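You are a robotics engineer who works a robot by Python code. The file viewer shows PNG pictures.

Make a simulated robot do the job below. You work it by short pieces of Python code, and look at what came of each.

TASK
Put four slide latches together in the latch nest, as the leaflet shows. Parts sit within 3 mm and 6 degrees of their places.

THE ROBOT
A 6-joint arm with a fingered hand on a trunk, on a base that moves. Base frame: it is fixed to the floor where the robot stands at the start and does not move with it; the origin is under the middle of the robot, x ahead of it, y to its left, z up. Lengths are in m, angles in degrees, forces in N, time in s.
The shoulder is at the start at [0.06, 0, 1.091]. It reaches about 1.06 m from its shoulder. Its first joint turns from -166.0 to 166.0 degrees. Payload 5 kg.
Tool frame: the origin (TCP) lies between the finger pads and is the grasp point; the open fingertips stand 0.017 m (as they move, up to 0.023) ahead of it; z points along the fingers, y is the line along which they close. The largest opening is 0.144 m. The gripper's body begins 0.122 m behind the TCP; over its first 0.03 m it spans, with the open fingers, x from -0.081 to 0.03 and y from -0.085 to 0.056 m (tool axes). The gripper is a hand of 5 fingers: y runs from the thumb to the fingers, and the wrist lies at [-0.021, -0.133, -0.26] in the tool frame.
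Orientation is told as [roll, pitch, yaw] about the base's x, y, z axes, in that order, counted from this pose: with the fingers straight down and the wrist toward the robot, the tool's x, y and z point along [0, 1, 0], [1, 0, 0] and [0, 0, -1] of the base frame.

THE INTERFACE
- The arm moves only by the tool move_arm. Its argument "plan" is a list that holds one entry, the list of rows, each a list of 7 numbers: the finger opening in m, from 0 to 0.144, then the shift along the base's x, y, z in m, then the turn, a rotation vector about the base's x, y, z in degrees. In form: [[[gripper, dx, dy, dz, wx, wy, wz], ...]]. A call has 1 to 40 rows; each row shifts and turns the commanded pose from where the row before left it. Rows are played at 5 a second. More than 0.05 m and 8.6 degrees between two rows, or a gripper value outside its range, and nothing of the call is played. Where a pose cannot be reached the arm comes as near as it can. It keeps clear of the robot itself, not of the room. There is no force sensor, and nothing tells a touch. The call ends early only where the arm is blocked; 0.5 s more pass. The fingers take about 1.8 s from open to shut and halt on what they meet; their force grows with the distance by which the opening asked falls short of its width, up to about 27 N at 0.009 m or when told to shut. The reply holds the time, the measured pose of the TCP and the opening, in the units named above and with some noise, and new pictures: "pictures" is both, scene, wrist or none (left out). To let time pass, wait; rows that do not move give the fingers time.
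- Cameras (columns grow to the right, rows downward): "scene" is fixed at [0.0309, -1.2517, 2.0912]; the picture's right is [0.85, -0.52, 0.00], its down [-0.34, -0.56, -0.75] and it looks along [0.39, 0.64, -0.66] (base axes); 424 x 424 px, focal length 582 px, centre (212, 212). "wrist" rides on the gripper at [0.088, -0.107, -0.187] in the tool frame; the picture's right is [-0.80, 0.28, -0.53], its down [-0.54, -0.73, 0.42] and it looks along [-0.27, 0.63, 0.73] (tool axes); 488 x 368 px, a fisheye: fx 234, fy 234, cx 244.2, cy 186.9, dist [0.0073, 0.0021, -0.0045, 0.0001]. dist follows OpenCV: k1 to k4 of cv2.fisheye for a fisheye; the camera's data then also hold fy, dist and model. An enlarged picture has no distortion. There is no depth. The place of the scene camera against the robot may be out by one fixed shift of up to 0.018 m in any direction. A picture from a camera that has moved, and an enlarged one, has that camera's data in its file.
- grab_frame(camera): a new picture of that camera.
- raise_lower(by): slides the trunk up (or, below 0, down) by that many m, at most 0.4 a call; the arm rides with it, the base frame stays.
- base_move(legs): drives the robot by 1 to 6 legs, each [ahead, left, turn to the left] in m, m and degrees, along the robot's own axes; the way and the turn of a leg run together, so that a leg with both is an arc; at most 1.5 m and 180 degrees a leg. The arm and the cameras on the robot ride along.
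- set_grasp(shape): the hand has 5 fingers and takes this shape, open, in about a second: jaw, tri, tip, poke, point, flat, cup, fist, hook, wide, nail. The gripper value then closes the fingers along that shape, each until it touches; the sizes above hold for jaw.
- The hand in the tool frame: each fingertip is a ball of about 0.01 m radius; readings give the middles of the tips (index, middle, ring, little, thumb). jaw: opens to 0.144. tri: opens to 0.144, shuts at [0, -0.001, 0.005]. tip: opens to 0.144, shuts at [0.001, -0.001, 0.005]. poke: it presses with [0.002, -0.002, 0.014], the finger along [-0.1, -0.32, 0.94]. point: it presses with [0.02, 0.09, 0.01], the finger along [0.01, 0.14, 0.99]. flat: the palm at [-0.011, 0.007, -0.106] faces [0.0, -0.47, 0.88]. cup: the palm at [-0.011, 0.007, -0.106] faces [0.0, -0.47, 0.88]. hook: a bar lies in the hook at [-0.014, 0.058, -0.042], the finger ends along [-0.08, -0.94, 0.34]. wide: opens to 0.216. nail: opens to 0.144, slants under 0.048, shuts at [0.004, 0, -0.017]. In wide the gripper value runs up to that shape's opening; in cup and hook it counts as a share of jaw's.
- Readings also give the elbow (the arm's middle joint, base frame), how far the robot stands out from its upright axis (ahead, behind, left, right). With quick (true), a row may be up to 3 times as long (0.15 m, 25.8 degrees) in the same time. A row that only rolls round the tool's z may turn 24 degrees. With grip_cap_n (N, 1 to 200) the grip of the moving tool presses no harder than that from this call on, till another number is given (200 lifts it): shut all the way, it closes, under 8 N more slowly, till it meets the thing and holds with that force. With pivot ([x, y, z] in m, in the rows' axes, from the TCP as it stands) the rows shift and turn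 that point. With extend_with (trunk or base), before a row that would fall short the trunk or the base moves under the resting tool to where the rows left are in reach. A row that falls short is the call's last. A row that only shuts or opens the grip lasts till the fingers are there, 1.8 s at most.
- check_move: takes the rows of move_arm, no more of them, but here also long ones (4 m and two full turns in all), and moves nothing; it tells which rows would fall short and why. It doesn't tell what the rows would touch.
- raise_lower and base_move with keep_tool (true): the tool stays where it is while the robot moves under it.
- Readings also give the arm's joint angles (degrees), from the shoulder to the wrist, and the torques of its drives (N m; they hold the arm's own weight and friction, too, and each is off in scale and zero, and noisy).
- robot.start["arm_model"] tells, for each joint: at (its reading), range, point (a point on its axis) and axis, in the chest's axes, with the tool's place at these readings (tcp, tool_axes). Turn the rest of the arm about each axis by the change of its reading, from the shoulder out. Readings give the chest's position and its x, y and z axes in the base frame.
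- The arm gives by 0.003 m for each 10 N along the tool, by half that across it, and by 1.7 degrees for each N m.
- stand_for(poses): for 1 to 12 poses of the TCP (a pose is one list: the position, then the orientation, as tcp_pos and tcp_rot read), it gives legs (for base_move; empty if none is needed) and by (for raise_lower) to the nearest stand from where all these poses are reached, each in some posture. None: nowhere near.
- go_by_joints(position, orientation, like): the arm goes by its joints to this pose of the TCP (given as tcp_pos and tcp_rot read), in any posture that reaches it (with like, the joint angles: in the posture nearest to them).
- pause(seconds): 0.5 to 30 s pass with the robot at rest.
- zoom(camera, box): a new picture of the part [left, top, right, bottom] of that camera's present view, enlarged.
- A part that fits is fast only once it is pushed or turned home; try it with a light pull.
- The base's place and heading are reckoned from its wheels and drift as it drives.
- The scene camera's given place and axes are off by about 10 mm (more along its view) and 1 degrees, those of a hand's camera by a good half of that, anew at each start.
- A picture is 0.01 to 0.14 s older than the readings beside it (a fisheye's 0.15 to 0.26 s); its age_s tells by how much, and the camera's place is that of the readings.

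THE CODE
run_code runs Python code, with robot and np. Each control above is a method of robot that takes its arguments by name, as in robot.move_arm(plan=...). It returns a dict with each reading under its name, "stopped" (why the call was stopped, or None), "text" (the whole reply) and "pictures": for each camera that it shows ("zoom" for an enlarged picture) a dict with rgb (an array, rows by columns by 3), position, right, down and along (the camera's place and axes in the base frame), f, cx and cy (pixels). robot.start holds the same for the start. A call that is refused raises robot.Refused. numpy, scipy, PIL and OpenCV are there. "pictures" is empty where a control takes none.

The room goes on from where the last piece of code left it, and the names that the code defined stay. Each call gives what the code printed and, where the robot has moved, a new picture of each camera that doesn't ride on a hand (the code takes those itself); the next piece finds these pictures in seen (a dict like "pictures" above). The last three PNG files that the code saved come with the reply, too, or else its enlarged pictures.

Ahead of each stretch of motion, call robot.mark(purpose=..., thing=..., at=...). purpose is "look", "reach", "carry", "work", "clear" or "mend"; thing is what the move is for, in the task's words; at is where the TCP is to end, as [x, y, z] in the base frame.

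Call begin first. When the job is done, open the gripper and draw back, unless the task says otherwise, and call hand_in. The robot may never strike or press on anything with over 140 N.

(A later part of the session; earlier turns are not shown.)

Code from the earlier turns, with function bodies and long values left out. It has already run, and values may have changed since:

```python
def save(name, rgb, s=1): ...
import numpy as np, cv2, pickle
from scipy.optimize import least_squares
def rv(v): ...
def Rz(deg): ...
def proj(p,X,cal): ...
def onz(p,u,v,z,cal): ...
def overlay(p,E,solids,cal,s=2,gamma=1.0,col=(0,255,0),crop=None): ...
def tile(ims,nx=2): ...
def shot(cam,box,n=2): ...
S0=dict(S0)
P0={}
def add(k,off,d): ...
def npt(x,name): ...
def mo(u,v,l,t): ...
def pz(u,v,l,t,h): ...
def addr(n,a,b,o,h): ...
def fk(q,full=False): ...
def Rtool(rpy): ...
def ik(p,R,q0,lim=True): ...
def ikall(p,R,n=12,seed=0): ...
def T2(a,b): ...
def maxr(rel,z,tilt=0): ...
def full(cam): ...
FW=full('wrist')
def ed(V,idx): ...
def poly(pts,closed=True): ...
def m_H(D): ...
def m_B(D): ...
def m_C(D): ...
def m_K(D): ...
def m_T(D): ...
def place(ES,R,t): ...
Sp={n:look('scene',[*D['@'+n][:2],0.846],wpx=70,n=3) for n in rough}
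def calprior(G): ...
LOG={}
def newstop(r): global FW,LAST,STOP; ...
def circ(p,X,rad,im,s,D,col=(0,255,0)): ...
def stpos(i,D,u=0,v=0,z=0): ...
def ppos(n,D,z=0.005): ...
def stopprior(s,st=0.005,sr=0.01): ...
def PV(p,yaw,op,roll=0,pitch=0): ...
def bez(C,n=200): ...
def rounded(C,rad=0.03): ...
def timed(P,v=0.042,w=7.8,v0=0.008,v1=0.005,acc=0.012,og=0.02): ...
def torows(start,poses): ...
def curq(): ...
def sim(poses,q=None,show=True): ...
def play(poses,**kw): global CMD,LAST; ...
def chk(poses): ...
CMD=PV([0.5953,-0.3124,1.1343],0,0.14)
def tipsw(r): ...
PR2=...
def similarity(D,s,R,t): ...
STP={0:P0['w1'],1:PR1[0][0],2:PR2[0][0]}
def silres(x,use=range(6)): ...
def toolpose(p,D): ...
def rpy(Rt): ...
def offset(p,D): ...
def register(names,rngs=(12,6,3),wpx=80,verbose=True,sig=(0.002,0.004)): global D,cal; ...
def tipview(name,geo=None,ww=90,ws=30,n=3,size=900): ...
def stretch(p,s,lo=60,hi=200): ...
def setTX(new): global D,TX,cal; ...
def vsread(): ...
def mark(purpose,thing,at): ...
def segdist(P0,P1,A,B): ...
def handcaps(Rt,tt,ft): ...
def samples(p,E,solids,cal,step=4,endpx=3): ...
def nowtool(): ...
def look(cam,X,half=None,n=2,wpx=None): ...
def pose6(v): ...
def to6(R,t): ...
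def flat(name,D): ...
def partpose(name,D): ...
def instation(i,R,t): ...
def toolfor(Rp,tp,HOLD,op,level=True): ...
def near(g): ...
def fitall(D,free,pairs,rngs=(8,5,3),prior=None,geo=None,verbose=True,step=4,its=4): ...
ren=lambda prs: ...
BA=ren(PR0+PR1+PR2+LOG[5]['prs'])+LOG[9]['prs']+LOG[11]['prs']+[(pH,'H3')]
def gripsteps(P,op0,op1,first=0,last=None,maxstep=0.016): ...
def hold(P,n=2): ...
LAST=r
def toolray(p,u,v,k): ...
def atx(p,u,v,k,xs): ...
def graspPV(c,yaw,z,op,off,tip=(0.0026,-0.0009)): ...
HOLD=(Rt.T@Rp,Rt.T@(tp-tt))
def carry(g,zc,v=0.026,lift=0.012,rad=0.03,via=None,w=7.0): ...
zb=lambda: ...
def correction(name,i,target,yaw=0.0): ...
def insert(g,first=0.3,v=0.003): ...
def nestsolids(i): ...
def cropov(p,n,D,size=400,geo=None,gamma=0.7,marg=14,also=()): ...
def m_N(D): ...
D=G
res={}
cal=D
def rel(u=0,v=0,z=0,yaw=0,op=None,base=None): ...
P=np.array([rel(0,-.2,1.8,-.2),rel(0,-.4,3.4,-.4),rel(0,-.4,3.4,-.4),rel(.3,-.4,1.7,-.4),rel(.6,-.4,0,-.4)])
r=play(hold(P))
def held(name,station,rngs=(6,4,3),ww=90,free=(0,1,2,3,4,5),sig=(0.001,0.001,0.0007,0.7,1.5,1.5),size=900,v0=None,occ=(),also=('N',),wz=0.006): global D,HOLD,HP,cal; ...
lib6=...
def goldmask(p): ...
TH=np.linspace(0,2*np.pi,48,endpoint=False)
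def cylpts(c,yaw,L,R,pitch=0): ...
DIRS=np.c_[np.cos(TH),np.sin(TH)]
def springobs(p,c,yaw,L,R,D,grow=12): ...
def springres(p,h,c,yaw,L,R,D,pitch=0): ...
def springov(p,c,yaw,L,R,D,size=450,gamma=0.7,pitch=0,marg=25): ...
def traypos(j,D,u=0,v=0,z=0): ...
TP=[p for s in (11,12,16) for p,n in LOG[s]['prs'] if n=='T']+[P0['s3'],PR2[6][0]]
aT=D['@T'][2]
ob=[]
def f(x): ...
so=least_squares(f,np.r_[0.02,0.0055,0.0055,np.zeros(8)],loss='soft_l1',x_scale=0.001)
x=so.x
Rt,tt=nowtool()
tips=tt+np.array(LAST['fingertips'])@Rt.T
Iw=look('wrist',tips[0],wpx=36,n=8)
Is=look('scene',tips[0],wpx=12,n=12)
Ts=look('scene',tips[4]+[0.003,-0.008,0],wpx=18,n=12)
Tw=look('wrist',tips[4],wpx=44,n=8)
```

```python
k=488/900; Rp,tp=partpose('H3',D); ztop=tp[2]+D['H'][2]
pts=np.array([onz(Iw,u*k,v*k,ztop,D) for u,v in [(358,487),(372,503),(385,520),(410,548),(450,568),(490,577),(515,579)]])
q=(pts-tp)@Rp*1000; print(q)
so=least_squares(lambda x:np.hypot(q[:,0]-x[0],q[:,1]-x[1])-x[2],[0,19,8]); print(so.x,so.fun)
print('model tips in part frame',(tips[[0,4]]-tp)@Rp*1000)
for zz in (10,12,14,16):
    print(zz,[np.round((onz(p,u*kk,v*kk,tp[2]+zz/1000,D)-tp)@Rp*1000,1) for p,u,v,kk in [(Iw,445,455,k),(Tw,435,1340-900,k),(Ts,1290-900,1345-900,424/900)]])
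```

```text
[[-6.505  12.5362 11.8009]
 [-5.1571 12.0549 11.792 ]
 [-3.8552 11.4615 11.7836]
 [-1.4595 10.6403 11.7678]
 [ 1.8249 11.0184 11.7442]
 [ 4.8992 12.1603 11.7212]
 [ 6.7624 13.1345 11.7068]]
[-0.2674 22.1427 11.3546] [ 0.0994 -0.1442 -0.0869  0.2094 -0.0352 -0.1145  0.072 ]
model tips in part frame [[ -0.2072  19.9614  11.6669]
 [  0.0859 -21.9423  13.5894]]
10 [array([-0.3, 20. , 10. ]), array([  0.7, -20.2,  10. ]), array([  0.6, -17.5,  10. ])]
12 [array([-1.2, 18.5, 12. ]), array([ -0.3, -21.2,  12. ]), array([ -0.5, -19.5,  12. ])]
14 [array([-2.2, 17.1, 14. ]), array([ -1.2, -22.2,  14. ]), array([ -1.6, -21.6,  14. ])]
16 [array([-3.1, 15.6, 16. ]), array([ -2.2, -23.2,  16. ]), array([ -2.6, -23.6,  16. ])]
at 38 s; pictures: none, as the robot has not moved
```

```python
D['S']=np.array([0.0198,0.006])
sp=traypos(0,D,z=0)
g=graspPV(sp,aT-180,sp[2]+0.020,0.030,np.zeros(7),tip=(0.0032,-0.0012)); print(g)
for vx,vz in [(0.72,0.93),(0.76,0.95),(0.78,0.98),(0.72,1.0),(0.80,0.93)]:
    a=rel(0,0,35,op=0.034); m=PV([vx,0.07,vz],15,0.034); b=g.copy(); b[2]+=0.025; b[5]+=15
    P=timed(rounded([rel(op=0.034),a,m,b,g],0.06),w=8.4); print(vx,vz); Q,e=sim(P); print(np.round(np.abs(Q[:,4]).min()))
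```

```text
[   0.7119    0.0548    0.8764    0.        0.     -173.9384    0.03  ]
0.72 0.93
rows 37 ikerr 0.0 max step [ 3.  3.  4. 43.  8. 51.] end q [-17.  39.  86. -30. 111. 153.] min [ -35.   -4.   86.  -67.   10. -149.] max [ -4.  39. 141.  54. 115. 153.]
10.0
0.76 0.95
rows 37 ikerr 0.0 max step [ 3.  3.  3. 30.  7. 38.] end q [-17.  39.  86. -30. 111. 153.] min [ -33.   -2.   86.  -65.   14. -149.] max [ -4.  39. 141.  49. 115. 153.]
14.0
0.78 0.98
rows 37 ikerr 0.0 max step [ 3.  3.  3. 22.  7. 30.] end q [-17.  39.  86. -30. 111. 153.] min [ -33.   -2.   86.  -64.   19. -149.] max [ -4.  39. 141.  45. 115. 153.]
19.0
0.72 1.0
rows 37 ikerr 0.0 max step [ 3.  3.  3. 20.  7. 28.] end q [-17.  39.  86. -30. 111. 153.] min [ -35.  -10.   86.  -64.   22. -149.] max [ -4.  39. 141.  43. 115. 153.]
22.0
0.8 0.93
rows 37 ikerr 0.0 max step [ 3.  3.  3. 34.  8. 42.] end q [-17.  39.  86. -30. 111. 153.] min [ -32.    1.   86.  -65.   12. -149.] max [ -3.  39. 141.  52. 115. 153.]
12.0
at 38 s; pictures: none, as the robot has not moved
```

```python
o=rel(0,0,0.8,op=0.034)
a=rel(0,0,45,op=0.034); m=PV([0.71,0.07,1.02],15,0.034); b=g.copy(); b[2]+=0.035; b[5]+=12
P=timed(rounded([o,a,m,b,g],0.07),w=8.5,v0=0.005,v1=0.003); P[:,6]=0.034; P[12:,6]=0.030
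Q,e=sim(P); print(np.round(P[:,[0,1,2,5]],3).T)
c=chk(P)
```

```text
rows 37 ikerr 0.0 max step [ 3.  3.  3. 18.  7. 26.] end q [-17.  39.  86. -30. 111. 153.] min [ -35.  -13.   86.  -63.   25. -149.] max [ -4.  39. 141.  40. 117. 153.]
[[   0.553    0.554    0.566    0.582    0.599    0.615    0.631    0.647    0.664    0.679    0.691    0.7      0.706    0.71     0.71     0.71
     0.71     0.711    0.711    0.711    0.711    0.711    0.711    0.711    0.711    0.711    0.711    0.711    0.712    0.712    0.712    0.712
     0.712    0.712    0.712    0.712    0.712]
 [   0.065    0.065    0.066    0.066    0.067    0.067    0.068    0.068    0.069    0.069    0.069    0.069    0.069    0.068    0.068    0.067
     0.066    0.066    0.065    0.064    0.063    0.063    0.062    0.061    0.061    0.06     0.059    0.058    0.058    0.057    0.056    0.056
     0.055    0.055    0.055    0.055    0.055]
 [   0.864    0.885    0.905    0.921    0.935    0.947    0.96     0.972    0.985    0.996    1.004    1.008    1.01     1.008    1.004    0.999
     0.993    0.988    0.983    0.978    0.973    0.968    0.963    0.957    0.952    0.947    0.942    0.937    0.932    0.926    0.921    0.914
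     0.907    0.898    0.887    0.88     0.876]
 [  96.284   95.656   89.197   80.893   72.496   64.099   55.703   47.306   38.909   30.513   22.116   13.719    5.323   -3.074  -11.471  -19.868
   -28.264  -36.661  -45.058  -53.454  -61.851  -70.248  -78.644  -87.041  -95.438 -103.834 -112.231 -120.628 -129.024 -137.421 -145.818 -153.958
  -160.791 -166.202 -170.191 -172.751 -173.938]]
every row is in reach
fingertips at the last pose, as now bent (base frame): [[0.695, 0.05, 0.892], [0.715, 0.068, 0.959], [0.716, 0.092, 0.968], [0.716, 0.108, 0.975], [0.736, 0.055, 0.893]]
at 38 s; pictures: scene
```

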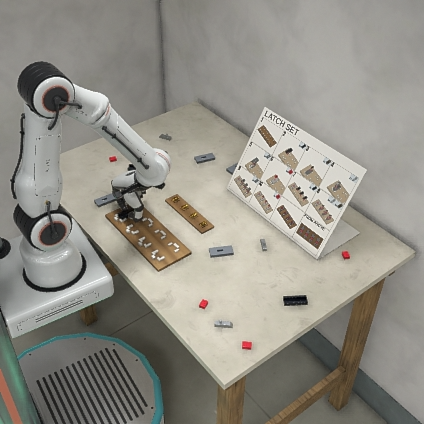

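```python
mark('clear','first latch housing',o)
r=play([o])
mark('reach','first spring',[sp[0],sp[1],sp[2]-0.005])
r=play(hold(P)); print(r['joint angles'],r['joint torques']); newstop(r)
save('a.png',FW['rgb'],2)
D['#H3']=np.r_[stpos(0,D),0,0,D['@N'][2]]
prs,off=register(['T',('N',0),('N',1),'H2','H1'],(30,16,8,4,3))
FP=tipview('T',ww=110,ws=45)
```

```text
t 39.1 tcp-cmd mm [-0.2 -0.1  0.3] rot [ 0.3 -0.2  0. ] open 0.0379 tips [0.0023, 0.0292, -0.0168] [0.0031, -0.0283, -0.018]
t 47.2 tcp-cmd mm [ 2.5  0.3 -2. ] rot [ 0.1 -0.2 -0.2] open 0.0307 tips [0.0027, 0.0252, -0.0161] [0.0029, -0.0263, -0.0176]
[-17.3, 39.2, 0.0, 86.0, -29.6, 111.5, 152.9] [1.1, -29.88, -0.09, -11.68, 0.37, 1.74, -0.12]
stop 20 tcp [0.7144, 0.0551, 0.8744] [0.1, -0.2, -174.1] open 0.0307 cam in tool [  86.8349 -106.8199 -188.3228]
T/w:354/354:1.83 N/w:453/531:0.45 N/w:845/865:0.60 H2/w:16/69:1.52 H1/w:140/141:0.23
stopcorr [ 0.8 -1.  -2.   0.7  4.4  0.4] true-cmd [ 2.57  0.52 -2.55  0.05 -0.45 -0.4 ]
at 47 s; pictures: scene, a.png, b.png
```

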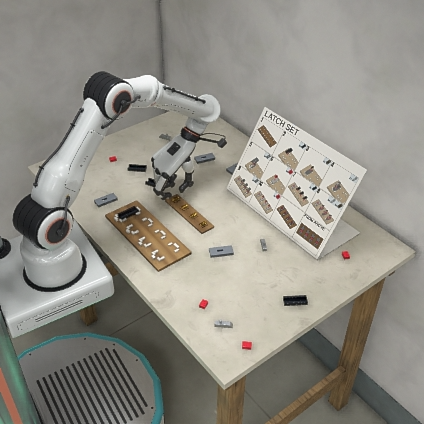

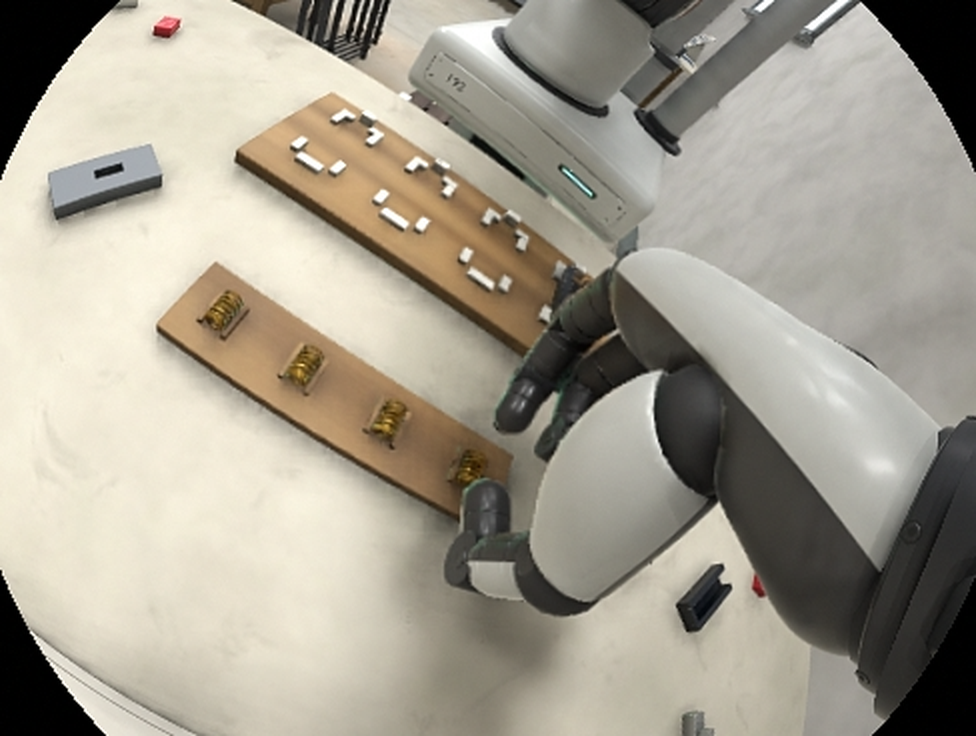

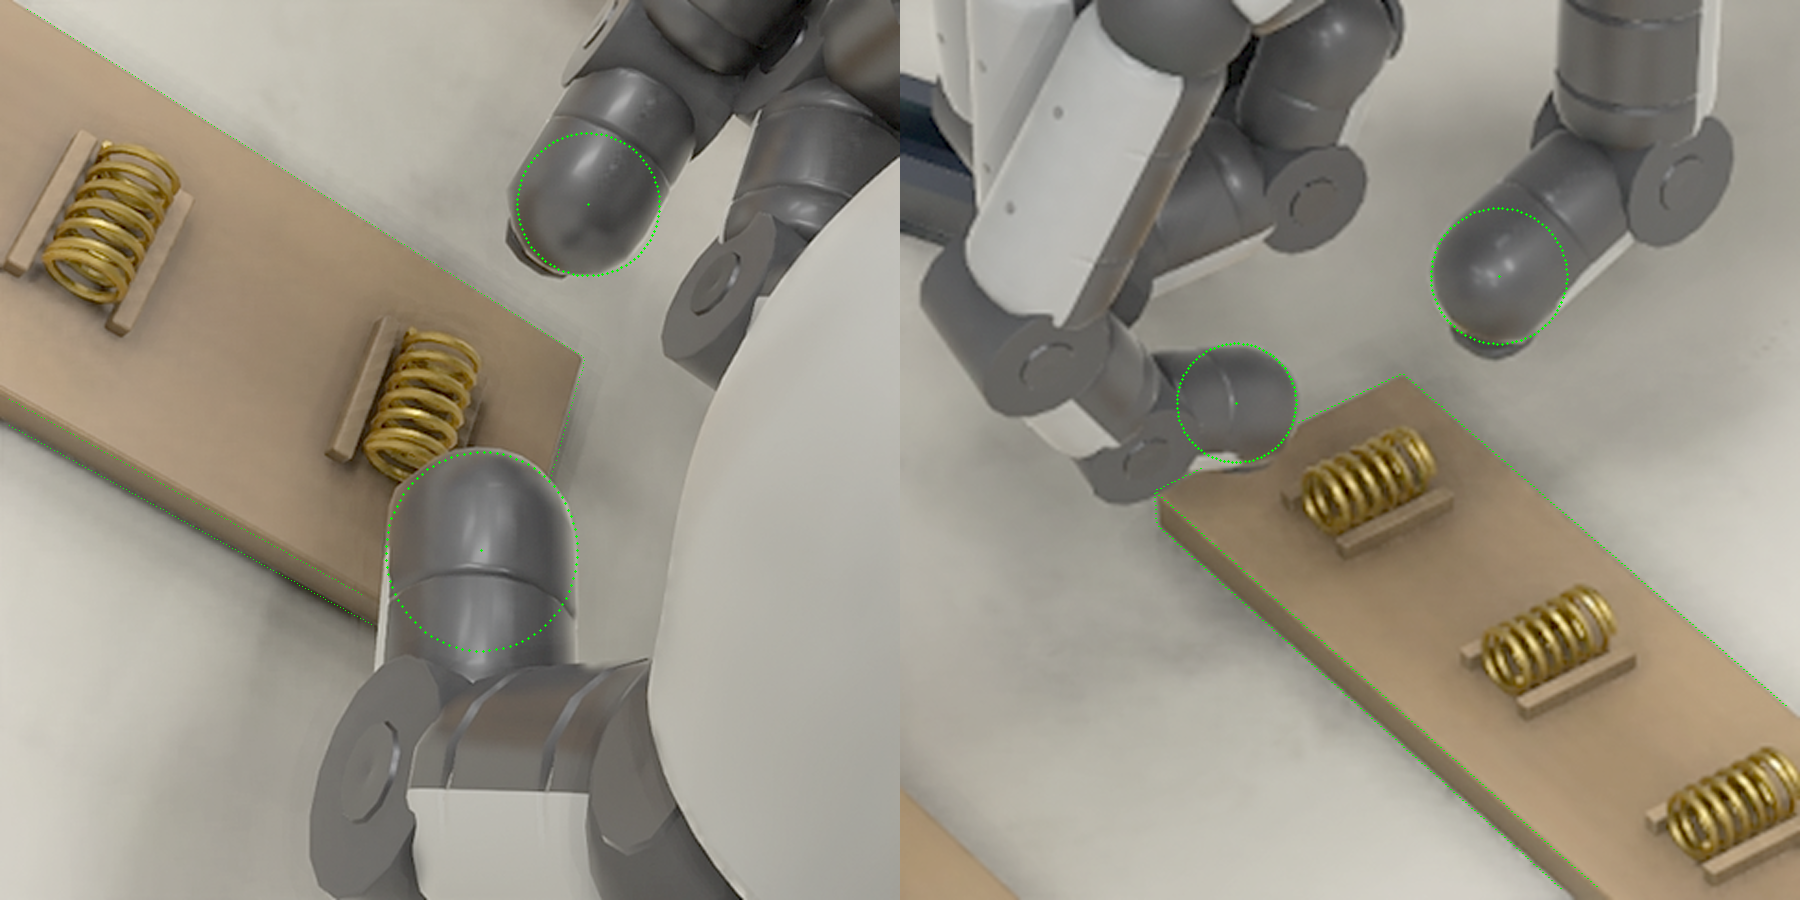

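```python
extra=[(look('wrist',ppos('C3',D),wpx=80),'C3'),(look('wrist',stpos(2.5,D),wpx=90),'N'),(look('wrist',traypos(2.5,D),wpx=90),'T'),(look('wrist',traypos(0.5,D),wpx=90),'T')]
LOG[20]['prs']=[q for q in prs if q[1]!='H2']+extra
BA2=[(p,n) for p,n in BA if n!='H3']+[(p,n) for s in (12,20) for p,n in LOG[s]['prs'] if n!='H3']
D=fitall(D,['scene']+[('stop',s) for s in (0,1,2,5,9,11,12,20)]+[('N',[1,2,3,4,5]),'Nb','Nc',('H',[0,1,2,3,5]),'B','C','K','T','@T','@H0']+['@'+n for n in Sp if n!='H3'],BA2,(5,3,2.5),step=5,verbose=False); cal=D
for k in D:
    if k in ('H','B','C','K','N','Nb','Nc','T'): print(k,np.round(D[k]*1000,2))
D=fitall(D,[('stop',20)],LOG[20]['prs'],(3,)); cal=D
off=offset(STP[20],D); print(off*[1000,1000,1000,1,1,1,1])
for s in (2,5,9,11,12,20):
    Rt,tt=toolpose(STP[s],D); print(s,'true-read',np.round((tt-LOG[s]['r']['tcp_pos'])*1000,1),np.round(rpy(Rt)-LOG[s]['r']['tcp_rot'],2),'stop',np.round(D['stop',s]*1000,1))
aT=D['@T'][2]
SV=[look('wrist',traypos(0,D,z=0.006),wpx=60,n=3),look('scene',traypos(0,D,z=0.006),wpx=40,n=4),look('wrist',traypos(1,D,z=0.006),wpx=60,n=3)]
save('a.png',tile([springov(p,traypos(j,D,z=0.006),aT,0.0198,0.006,D,600) for p,j in zip(SV,(0,0,1))],3))
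```

```text
H [63.72 25.5  11.76 13.21  2.    2.86]
B [47.44 11.   12.    7.14  4.76  9.02  5.26 21.81]
C [ 69.82  31.93  10.27 -12.35   6.13   7.99  13.15   7.25]
K [23.49 16.74 10.23]
N [ 70.   118.82 298.82  11.3    4.79   8.79]
Nb [ 18.58  32.7   13.56  19.92  32.53  39.88   9.88 -38.92 -32.64   7.58  19.92 -48.81 -41.3    5.89]
T [ 49.52 199.53   7.35]
Nc [ 4.79  4.76 18.6  32.39 13.57 19.91]
T/w:357/357:0.10 N/w:450/525:0.25 N/w:841/862:0.35 H1/w:140/141:0.15 C3/w:145/145:0.31 N/w:790/801:0.34 T/w:370/370:0.14 T/w:360/363:0.21
[ 3.4376  0.7974 -1.2255  0.2726 -0.3358 -0.2829  0.    ]
2 true-read [-0.2 -1.5 -0. ] [ 0.01 -0.15  0.12] stop [-0.9 -0.4 -1.1  0.3 -0.3  0.4]
5 true-read [-0.2  0.8 -0.2] [ 0.08 -0.12 -0.  ] stop [-2.  -0.5 -0.1 -1.1  0.4  0.7]
9 true-read [-0.4  1.1  0.7] [ 0.07 -0.23  0.12] stop [-2.2 -0.   0.6 -1.5  2.4  0.7]
11 true-read [ 1.3 -0.3 -0. ] [ 0.21 -0.08 -0.  ] stop [ 0.5  0.8  0.6  1.5  3.1 -1. ]
12 true-read [-0.3  0.8  0.9] [ 0.08 -0.11  0.01] stop [-2.6 -0.8 -0.   0.   1.   2.3]
20 true-read [0.9 0.5 0.7] [ 0.17 -0.14 -0.12] stop [ 1.4  0.3 -0.1 -3.1  2.   2.3]
at 47 s; pictures: a.png
```

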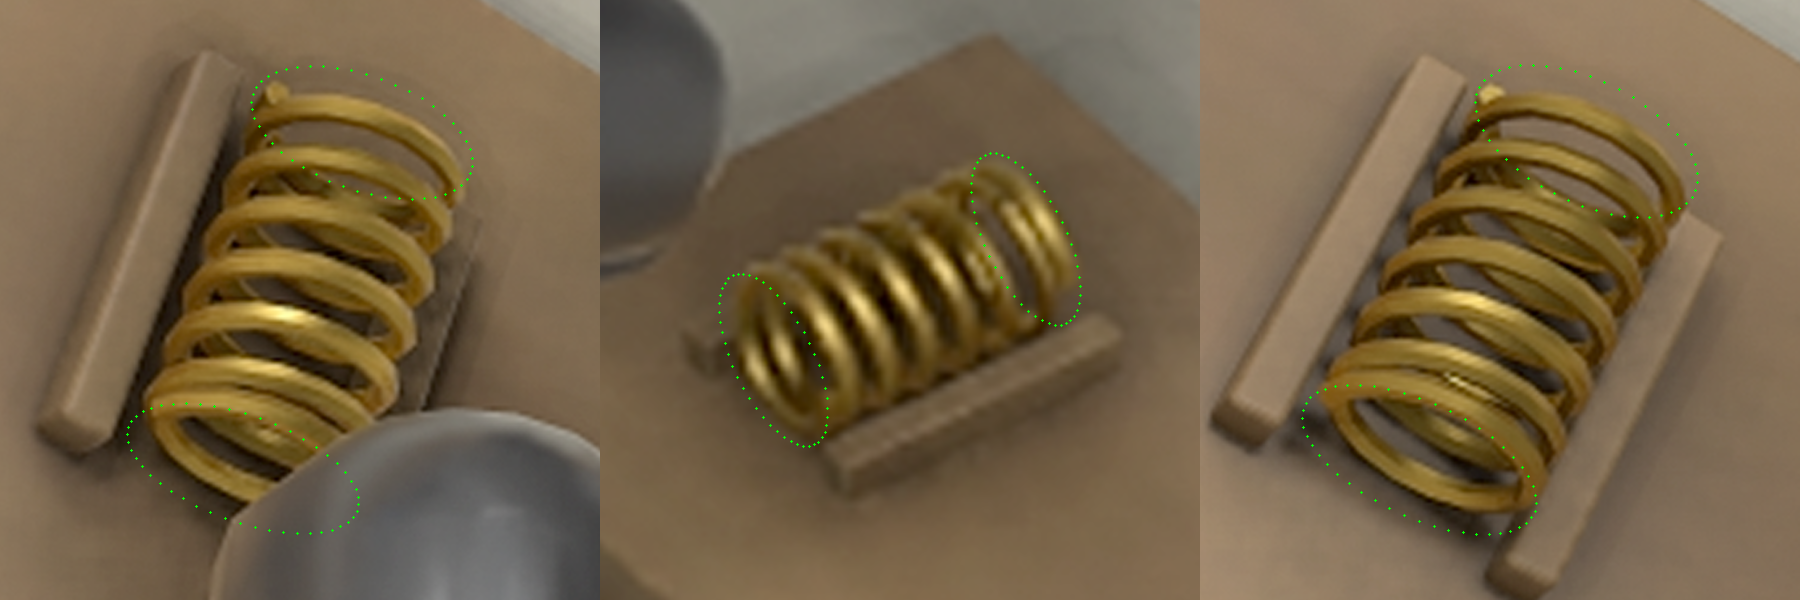

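```python
D['S']=np.array([0.0186,0.0056]); cal=D
sp=traypos(0,D,z=0)
g=graspPV(sp,aT-180,sp[2]-0.0050,0.030,off,tip=(0.0033,-0.0005)); m=g.copy(); m[2]+=0.012
P=timed(bez([CMD,m,g]),v=0.012,v1=0.002,acc=0.004); print(P[:,2])
r=play(hold(P)); print(r['joint torques']); newstop(r)
prs,off=register(['T',('N',1),('N',2.5),'C3'],(12,6,4,3))
Rt,tt=nowtool(); print('spring in tool',Rt.T@(sp-tt)*1000)
FP=tipview('T',ww=90,ws=30)
```

```text
[0.8713 0.864  0.8584 0.8546 0.8527]
t 48.7 tcp-cmd mm [ 1.7  0.3 -0.1] rot [ 0.1 -0.1 -0.3] open 0.0307 tips [0.0027, 0.0252, -0.0161] [0.0029, -0.0263, -0.0176]
[0.97, -30.09, -0.17, -11.39, 0.27, 1.82, -0.1]
stop 21 tcp [0.7109, 0.0547, 0.8526] [0.1, -0.1, -174.0] open 0.0307 cam in tool [  86.7486 -108.2338 -187.5381]
T/w:336/336:0.30 N/w:831/864:0.36 N/w:872/883:0.38 C3/w:177/177:0.30
stopcorr [ 1.1 -0.3  0.4 -2.4 -1.5  2.7] true-cmd [ 3.67  0.7   0.38  0.19 -0.24 -0.43]
spring in tool [ 3.1887 -0.269  -3.3803]
at 49 s; pictures: scene, b.png
```

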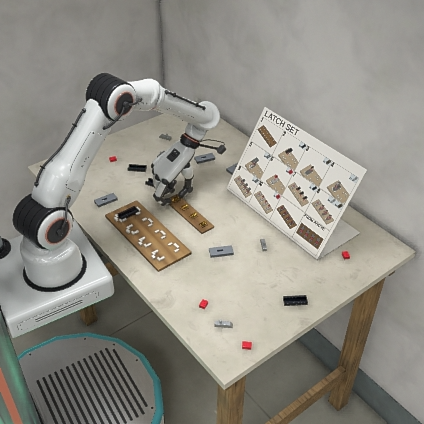

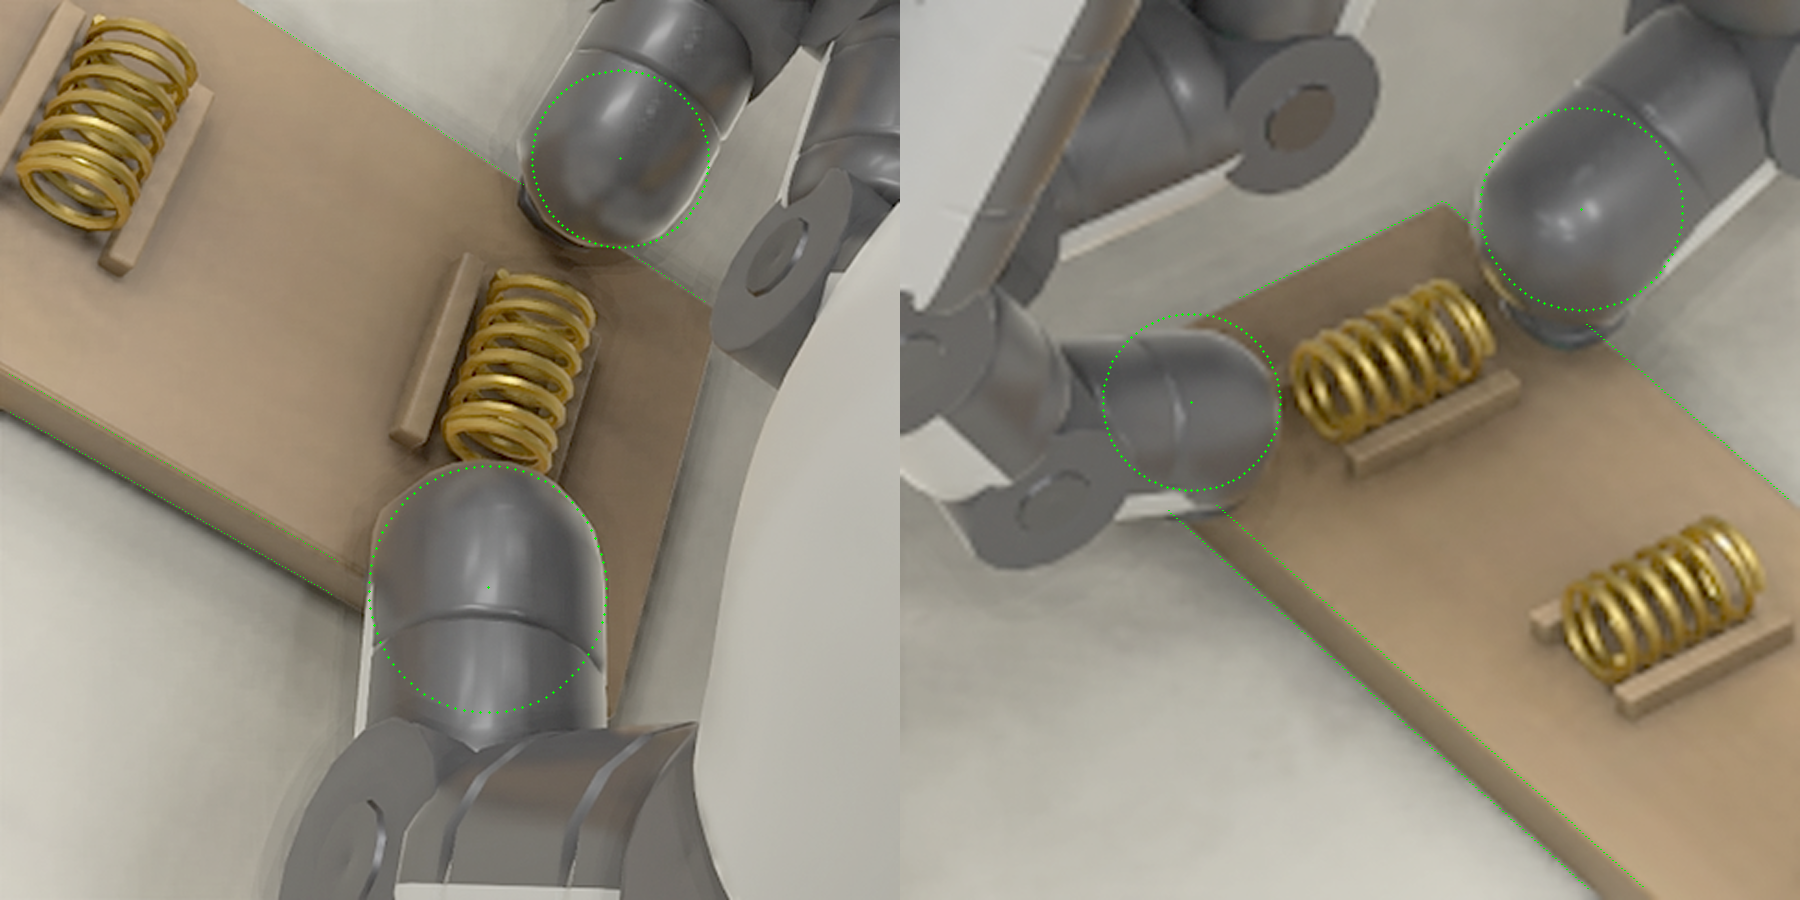

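```python
a=rel(z=-2.2); b=rel(z=-2.2,op=0)
r=play(hold(np.array([a,a,b]),2),grip_cap_n=6); print(r['joint torques']); newstop(r)
prs,off=register(['T',('N',1),('N',2.5),'C3'],(12,6,4,3))
Rt,tt=nowtool(); print('spring in tool',Rt.T@(sp-tt)*1000)
FP=tipview('T',ww=80,ws=30)
```

```text
t 50.2 tcp-cmd mm [ 0.8 -0.3  0.6] rot [ 0.2 -0.1 -0.6] open 0.0199 tips [0.0041, 0.0188, -0.0167] [0.0026, -0.0205, -0.0177]
[1.3, -26.89, 0.06, -11.0, -0.03, 0.85, -0.16]
stop 22 tcp [0.71, 0.0541, 0.8511] [0.2, -0.1, -174.3] open 0.0199 cam in tool [  86.5177 -109.7885 -187.891 ]
T/w:331/331:0.19 N/w:842/867:0.36 N/w:874/885:0.55 C3/w:177/177:0.29
stopcorr [ 0.6  0.1  0.1 -0.5  0.6  0.4] true-cmd [ 3.2   0.71  1.51  0.25 -0.37 -0.58]
spring in tool [ 3.2554 -0.7318 -4.4567]
at 50 s; pictures: scene, b.png
```

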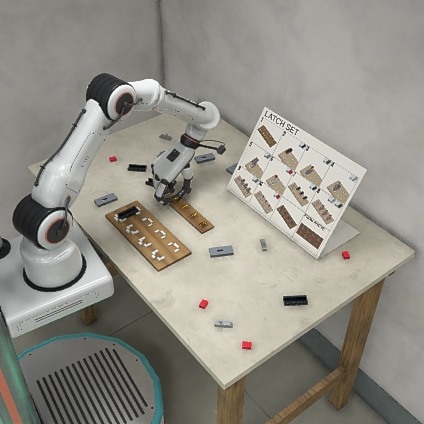

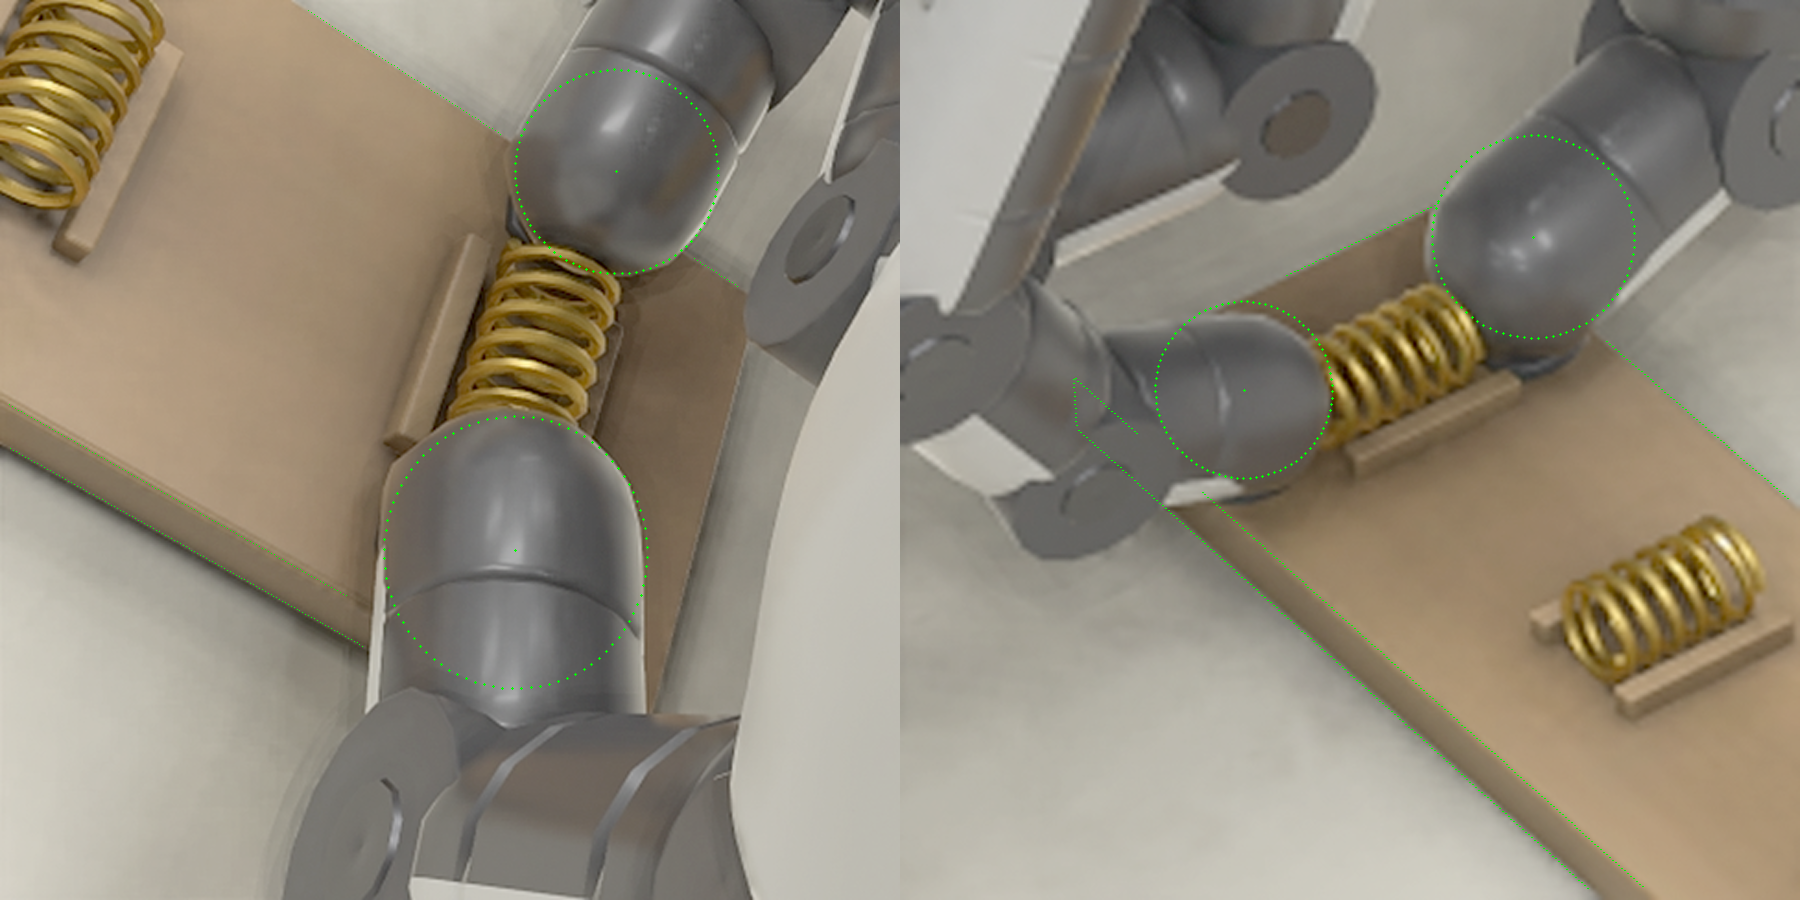

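```python
Rt,tt=nowtool(); HS=(Rt.T@Rz(aT),Rt.T@(traypos(0,D,z=0.0057)-tt))   # spring centre in the tool
def refshot():
    return shot('wrist',[212,194,282,264],3)
REF=refshot()
mark('carry','first spring into the left housing',stpos(0,D,u=0.018,z=0.005))
of=np.array([0.0025,0.0005,-0.0005,0,0,-0.5,0])
g=toolfor(Rz(D['@N'][2]),stpos(0,D,u=0.018,z=0.0175+0.0057),HS,0)-of; print(g)
P=carry(g,g[2]+0.008,v=0.02,rad=0.012); P=np.r_[[CMD],P]; Q,e=sim(P); print(np.round(P[:,:3],3).T); c=chk(P)
```

```text
[   0.5658    0.0697    0.874     0.        0.     -173.7746    0.    ]
rows 14 ikerr 0.0 max step [1. 3. 4. 2. 2. 2.] end q [-24.  22. 115. -18.  95. 164.] min [-24.  22.  87. -29.  95. 153.] max [-17.  41. 115. -18. 111. 164.]
[[0.709 0.709 0.709 0.705 0.686 0.667 0.647 0.628 0.609 0.593 0.58  0.57  0.566 0.566]
 [0.054 0.054 0.054 0.055 0.057 0.059 0.061 0.063 0.065 0.067 0.068 0.069 0.07  0.07 ]
 [0.851 0.855 0.866 0.88  0.882 0.882 0.882 0.882 0.882 0.882 0.882 0.881 0.877 0.874]]
every row is in reach
fingertips at the last pose, as now bent (base frame): [[0.549, 0.064, 0.89], [0.571, 0.083, 0.94], [0.574, 0.106, 0.952], [0.573, 0.123, 0.96], [0.588, 0.069, 0.891]]
at 50 s; pictures: scene, 950_zoom.png, 951_zoom.png, 952_zoom.png
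```

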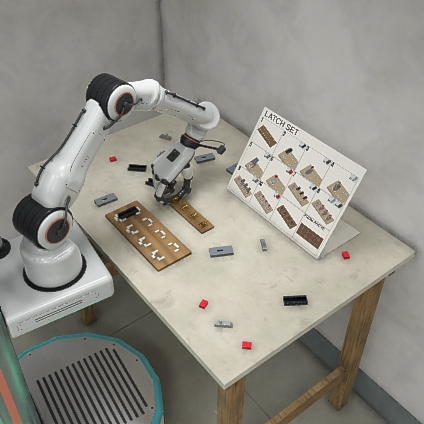

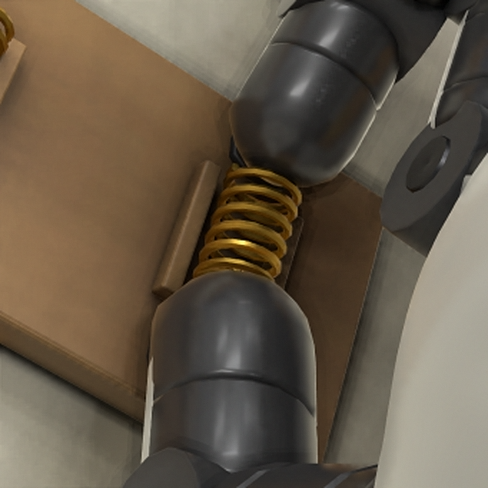

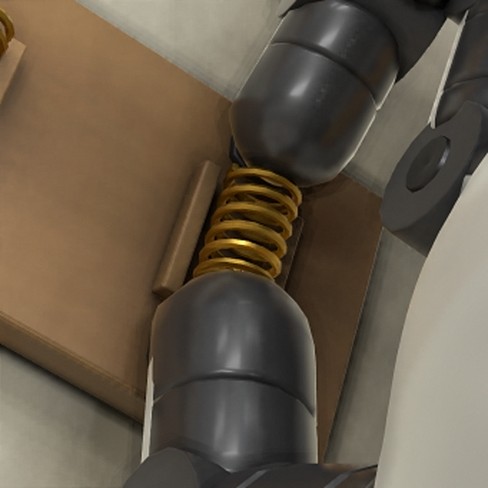

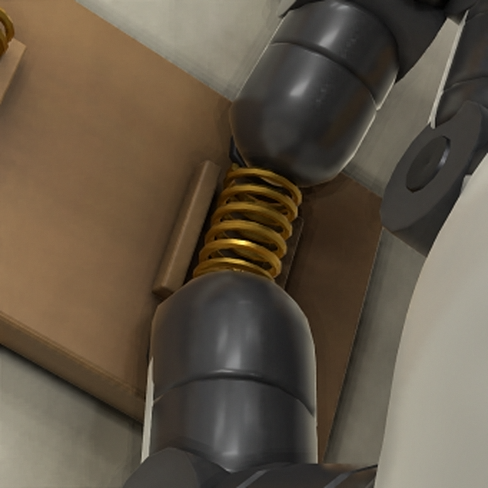

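```python
def seated(name,i,z=0.0,cams=('scene',),occ=(),free=(0,1,5),rngs=(6,4,3),v0=None,wz=0.006):
    global D,cal
    D['#'+name]=np.r_[stpos(i,D,z=z),0,0,D['@N'][2]] if v0 is None else v0
    ps=[look(c,D['#'+name][:3]+[0,0,wz],wpx=70 if c=='scene' else 85,n=4) for c in cams]
    for p in ps: p['occ']=nestsolids(i)+[s for o in occ for s in flat(o,D)[1]]
    D=fitall(D,[('#'+name,list(free))],[(p,name) for p in ps],rngs,step=3); cal=D
    print(name,'in station',np.round(instation(i,*partpose(name,D)),2)); return ps
ps=seated('H3',0)
im0=cropov(ps[0],'H3',D,600,gamma=0.6,marg=30,also=['N'])
r=play(hold(P)); print(r['joint torques'],r['joint angles']); newstop(r)
prs,off=register([('N',1),('N',2),('N',0),'T'],(20,8,4,3))
NOW=refshot()
def springview(i,extra=()):
    Rt,tt=nowtool(); c=tt+Rt@HS[1]; e=instation(i,Rt@HS[0],c); print('spring centre in station',np.round(e,2))
    ps=[look('wrist',c,wpx=70,n=3),look('scene',c,wpx=30,n=4)]
    return [springov(p,c,e[5]+D['@N'][2],*D['S'],D,600,0.6,marg=70 if p['cam']=='wrist' else 60) for p in ps]
ims=springview(0)
save('a.png',tile([im0]+ims+[overlay(q,None,[],D,600/488,0.7) for q in (REF,NOW)],3))
```

```text
H3/s:190/196:0.18
H3 in station [-0.39 -0.23  0.    0.    0.    0.09]
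t 53.5 tcp-cmd mm [ 2.2  0.9 -1. ] rot [ 0.1 -0.1 -0.3] open 0.0157 tips [0.0035, 0.0184, -0.0153] [0.0026, -0.0186, -0.0179]
[1.26, -21.63, -0.21, -10.34, 0.4, 2.05, -0.1] [-24.1, 22.1, 0.0, 114.4, -17.8, 95.1, 163.9]
stop 23 tcp [0.568, 0.0706, 0.873] [0.1, -0.1, -174.1] open 0.0157 cam in tool [  88.2683 -108.411  -186.2357]
N/w:691/699:0.42 N/w:697/704:0.40 N/w:299/319:0.83 T/w:252/252:0.35
stopcorr [-0.2  1.4  1.1 -2.2 -1.5  0. ] true-cmd [ 2.84  1.25 -0.97  0.24 -0.32 -0.35]
spring centre in station [18.48  0.75 22.74  0.01 -0.05  0.15]
at 54 s; pictures: scene, a.png
```

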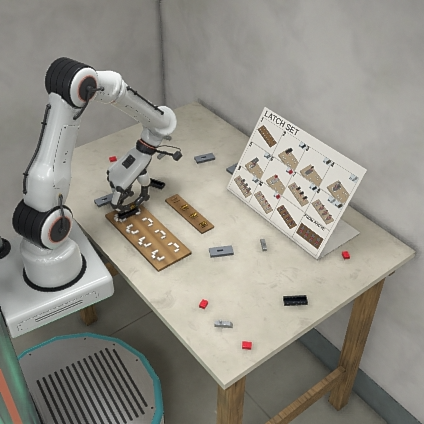

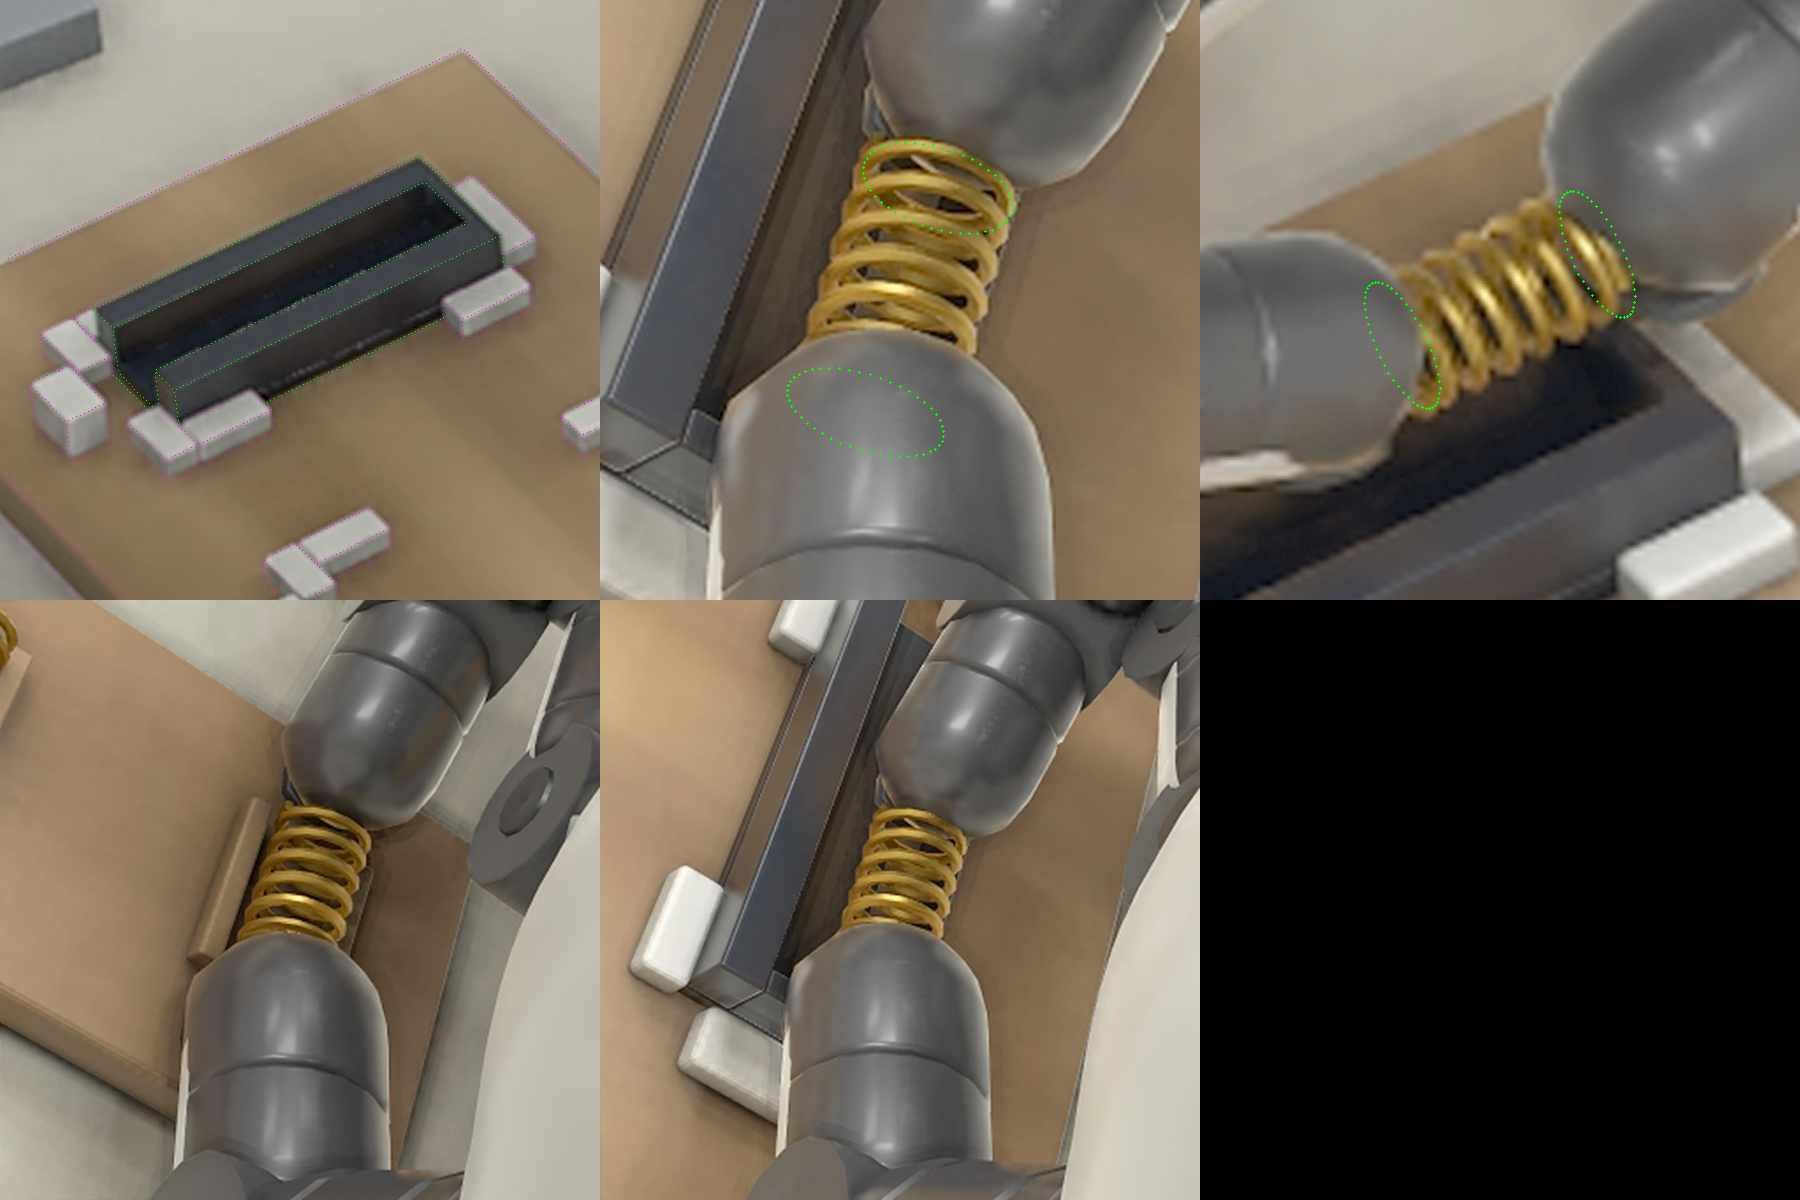

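```python
def springcorr(i,target):
    Rt,tt=nowtool(); c=tt+Rt@HS[1]; e=instation(i,Rt@HS[0],c); return rel(target[0]-e[0],target[1]-e[1],target[2]-e[2],0)
g=springcorr(0,[17.9,-0.23,13.7]); print((g-CMD)*1000)
r=play(hold(insert(g))); print(r['joint torques']); newstop(r)
prs,off=register([('N',1),('N',2),'H3','T'],(8,4,3)) if False else register([('N',1),('N',2),'T'],(8,4,3))
NOW=refshot(); ims=springview(0)
save('a.png',tile(ims+[overlay(NOW,None,[],D,600/488,0.7)],3))
```

```text
[-0.4722 -1.036  -9.0416  0.      0.      0.      0.    ]
t 54.9 tcp-cmd mm [2.4 1.7 1.2] rot [ 0.1  0.  -0.4] open 0.0169 tips [0.0035, 0.0184, -0.0153] [0.0032, -0.0186, -0.0194]
[0.5, -19.66, -0.25, -8.09, 0.76, 1.45, -0.21]
stop 24 tcp [0.5677, 0.0703, 0.8662] [0.1, 0.0, -174.2] open 0.0169 cam in tool [  88.744  -107.5152 -186.8454]
N/w:695/698:0.45 N/w:700/707:0.36 T/w:248/248:0.33
stopcorr [ 1.4  1.5  0.7 -2.7  1.3  0.6] true-cmd [ 3.52  1.67  1.73  0.14 -0.27 -0.41]
spring centre in station [18.61  0.1  16.4   0.1  -0.1   0.09]
at 55 s; pictures: scene, a.png
```

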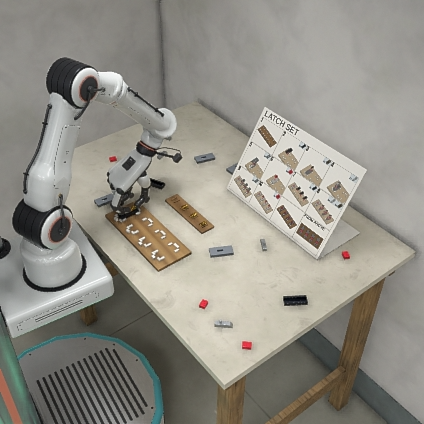

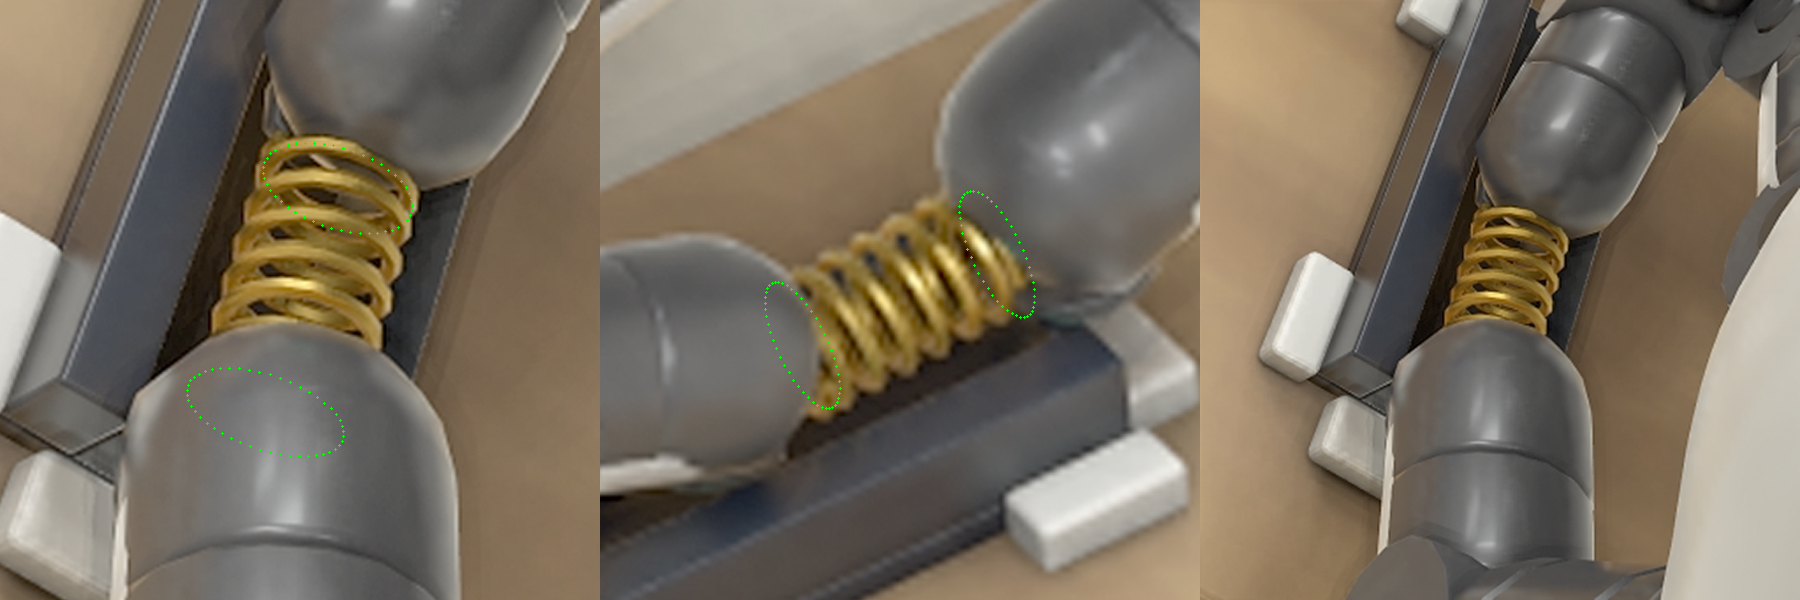

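```python
a=rel(-0.5,-0.1,1.5); b=rel(-0.5,-0.1,1.5,op=0.026)
mark('clear','first spring',b)
r=play(hold(np.array([a,a,b]),1)); print(r['joint torques']); newstop(r)
prs,off=register([('N',1),('N',2),'T'],(8,4,3))
def springseat(i,u=18,size=700):
    c=stpos(i,D,u=u/1000,z=0.0077); ps=[look('wrist',c,wpx=70,n=3),look('scene',c,wpx=30,n=4)]
    save('a.png',tile([springov(p,c,D['@N'][2],*D['S'],D,size,0.6,marg=80 if p['cam']=='wrist' else 70) for p in ps],2)); return ps
ps=springseat(0)
```

```text
t 57.0 tcp-cmd mm [ 2.3  0.1 -0.5] rot [ 0.1 -0.2 -0.4] open 0.0267 tips [0.0042, 0.0213, -0.0171] [0.0035, -0.0238, -0.018]
[1.18, -20.7, -0.4, -9.83, 0.07, 1.69, -0.09]
stop 25 tcp [0.5671, 0.0686, 0.866] [0.1, -0.2, -174.2] open 0.0267 cam in tool [  86.8643 -107.1537 -187.1239]
N/w:694/696:0.43 N/w:695/702:0.39 T/w:250/250:0.21
stopcorr [ 1.2  0.7  0.1 -0.9  1.   0.7] true-cmd [ 2.88  1.06 -0.45  0.17 -0.4  -0.4 ]
at 57 s; pictures: scene, a.png
```

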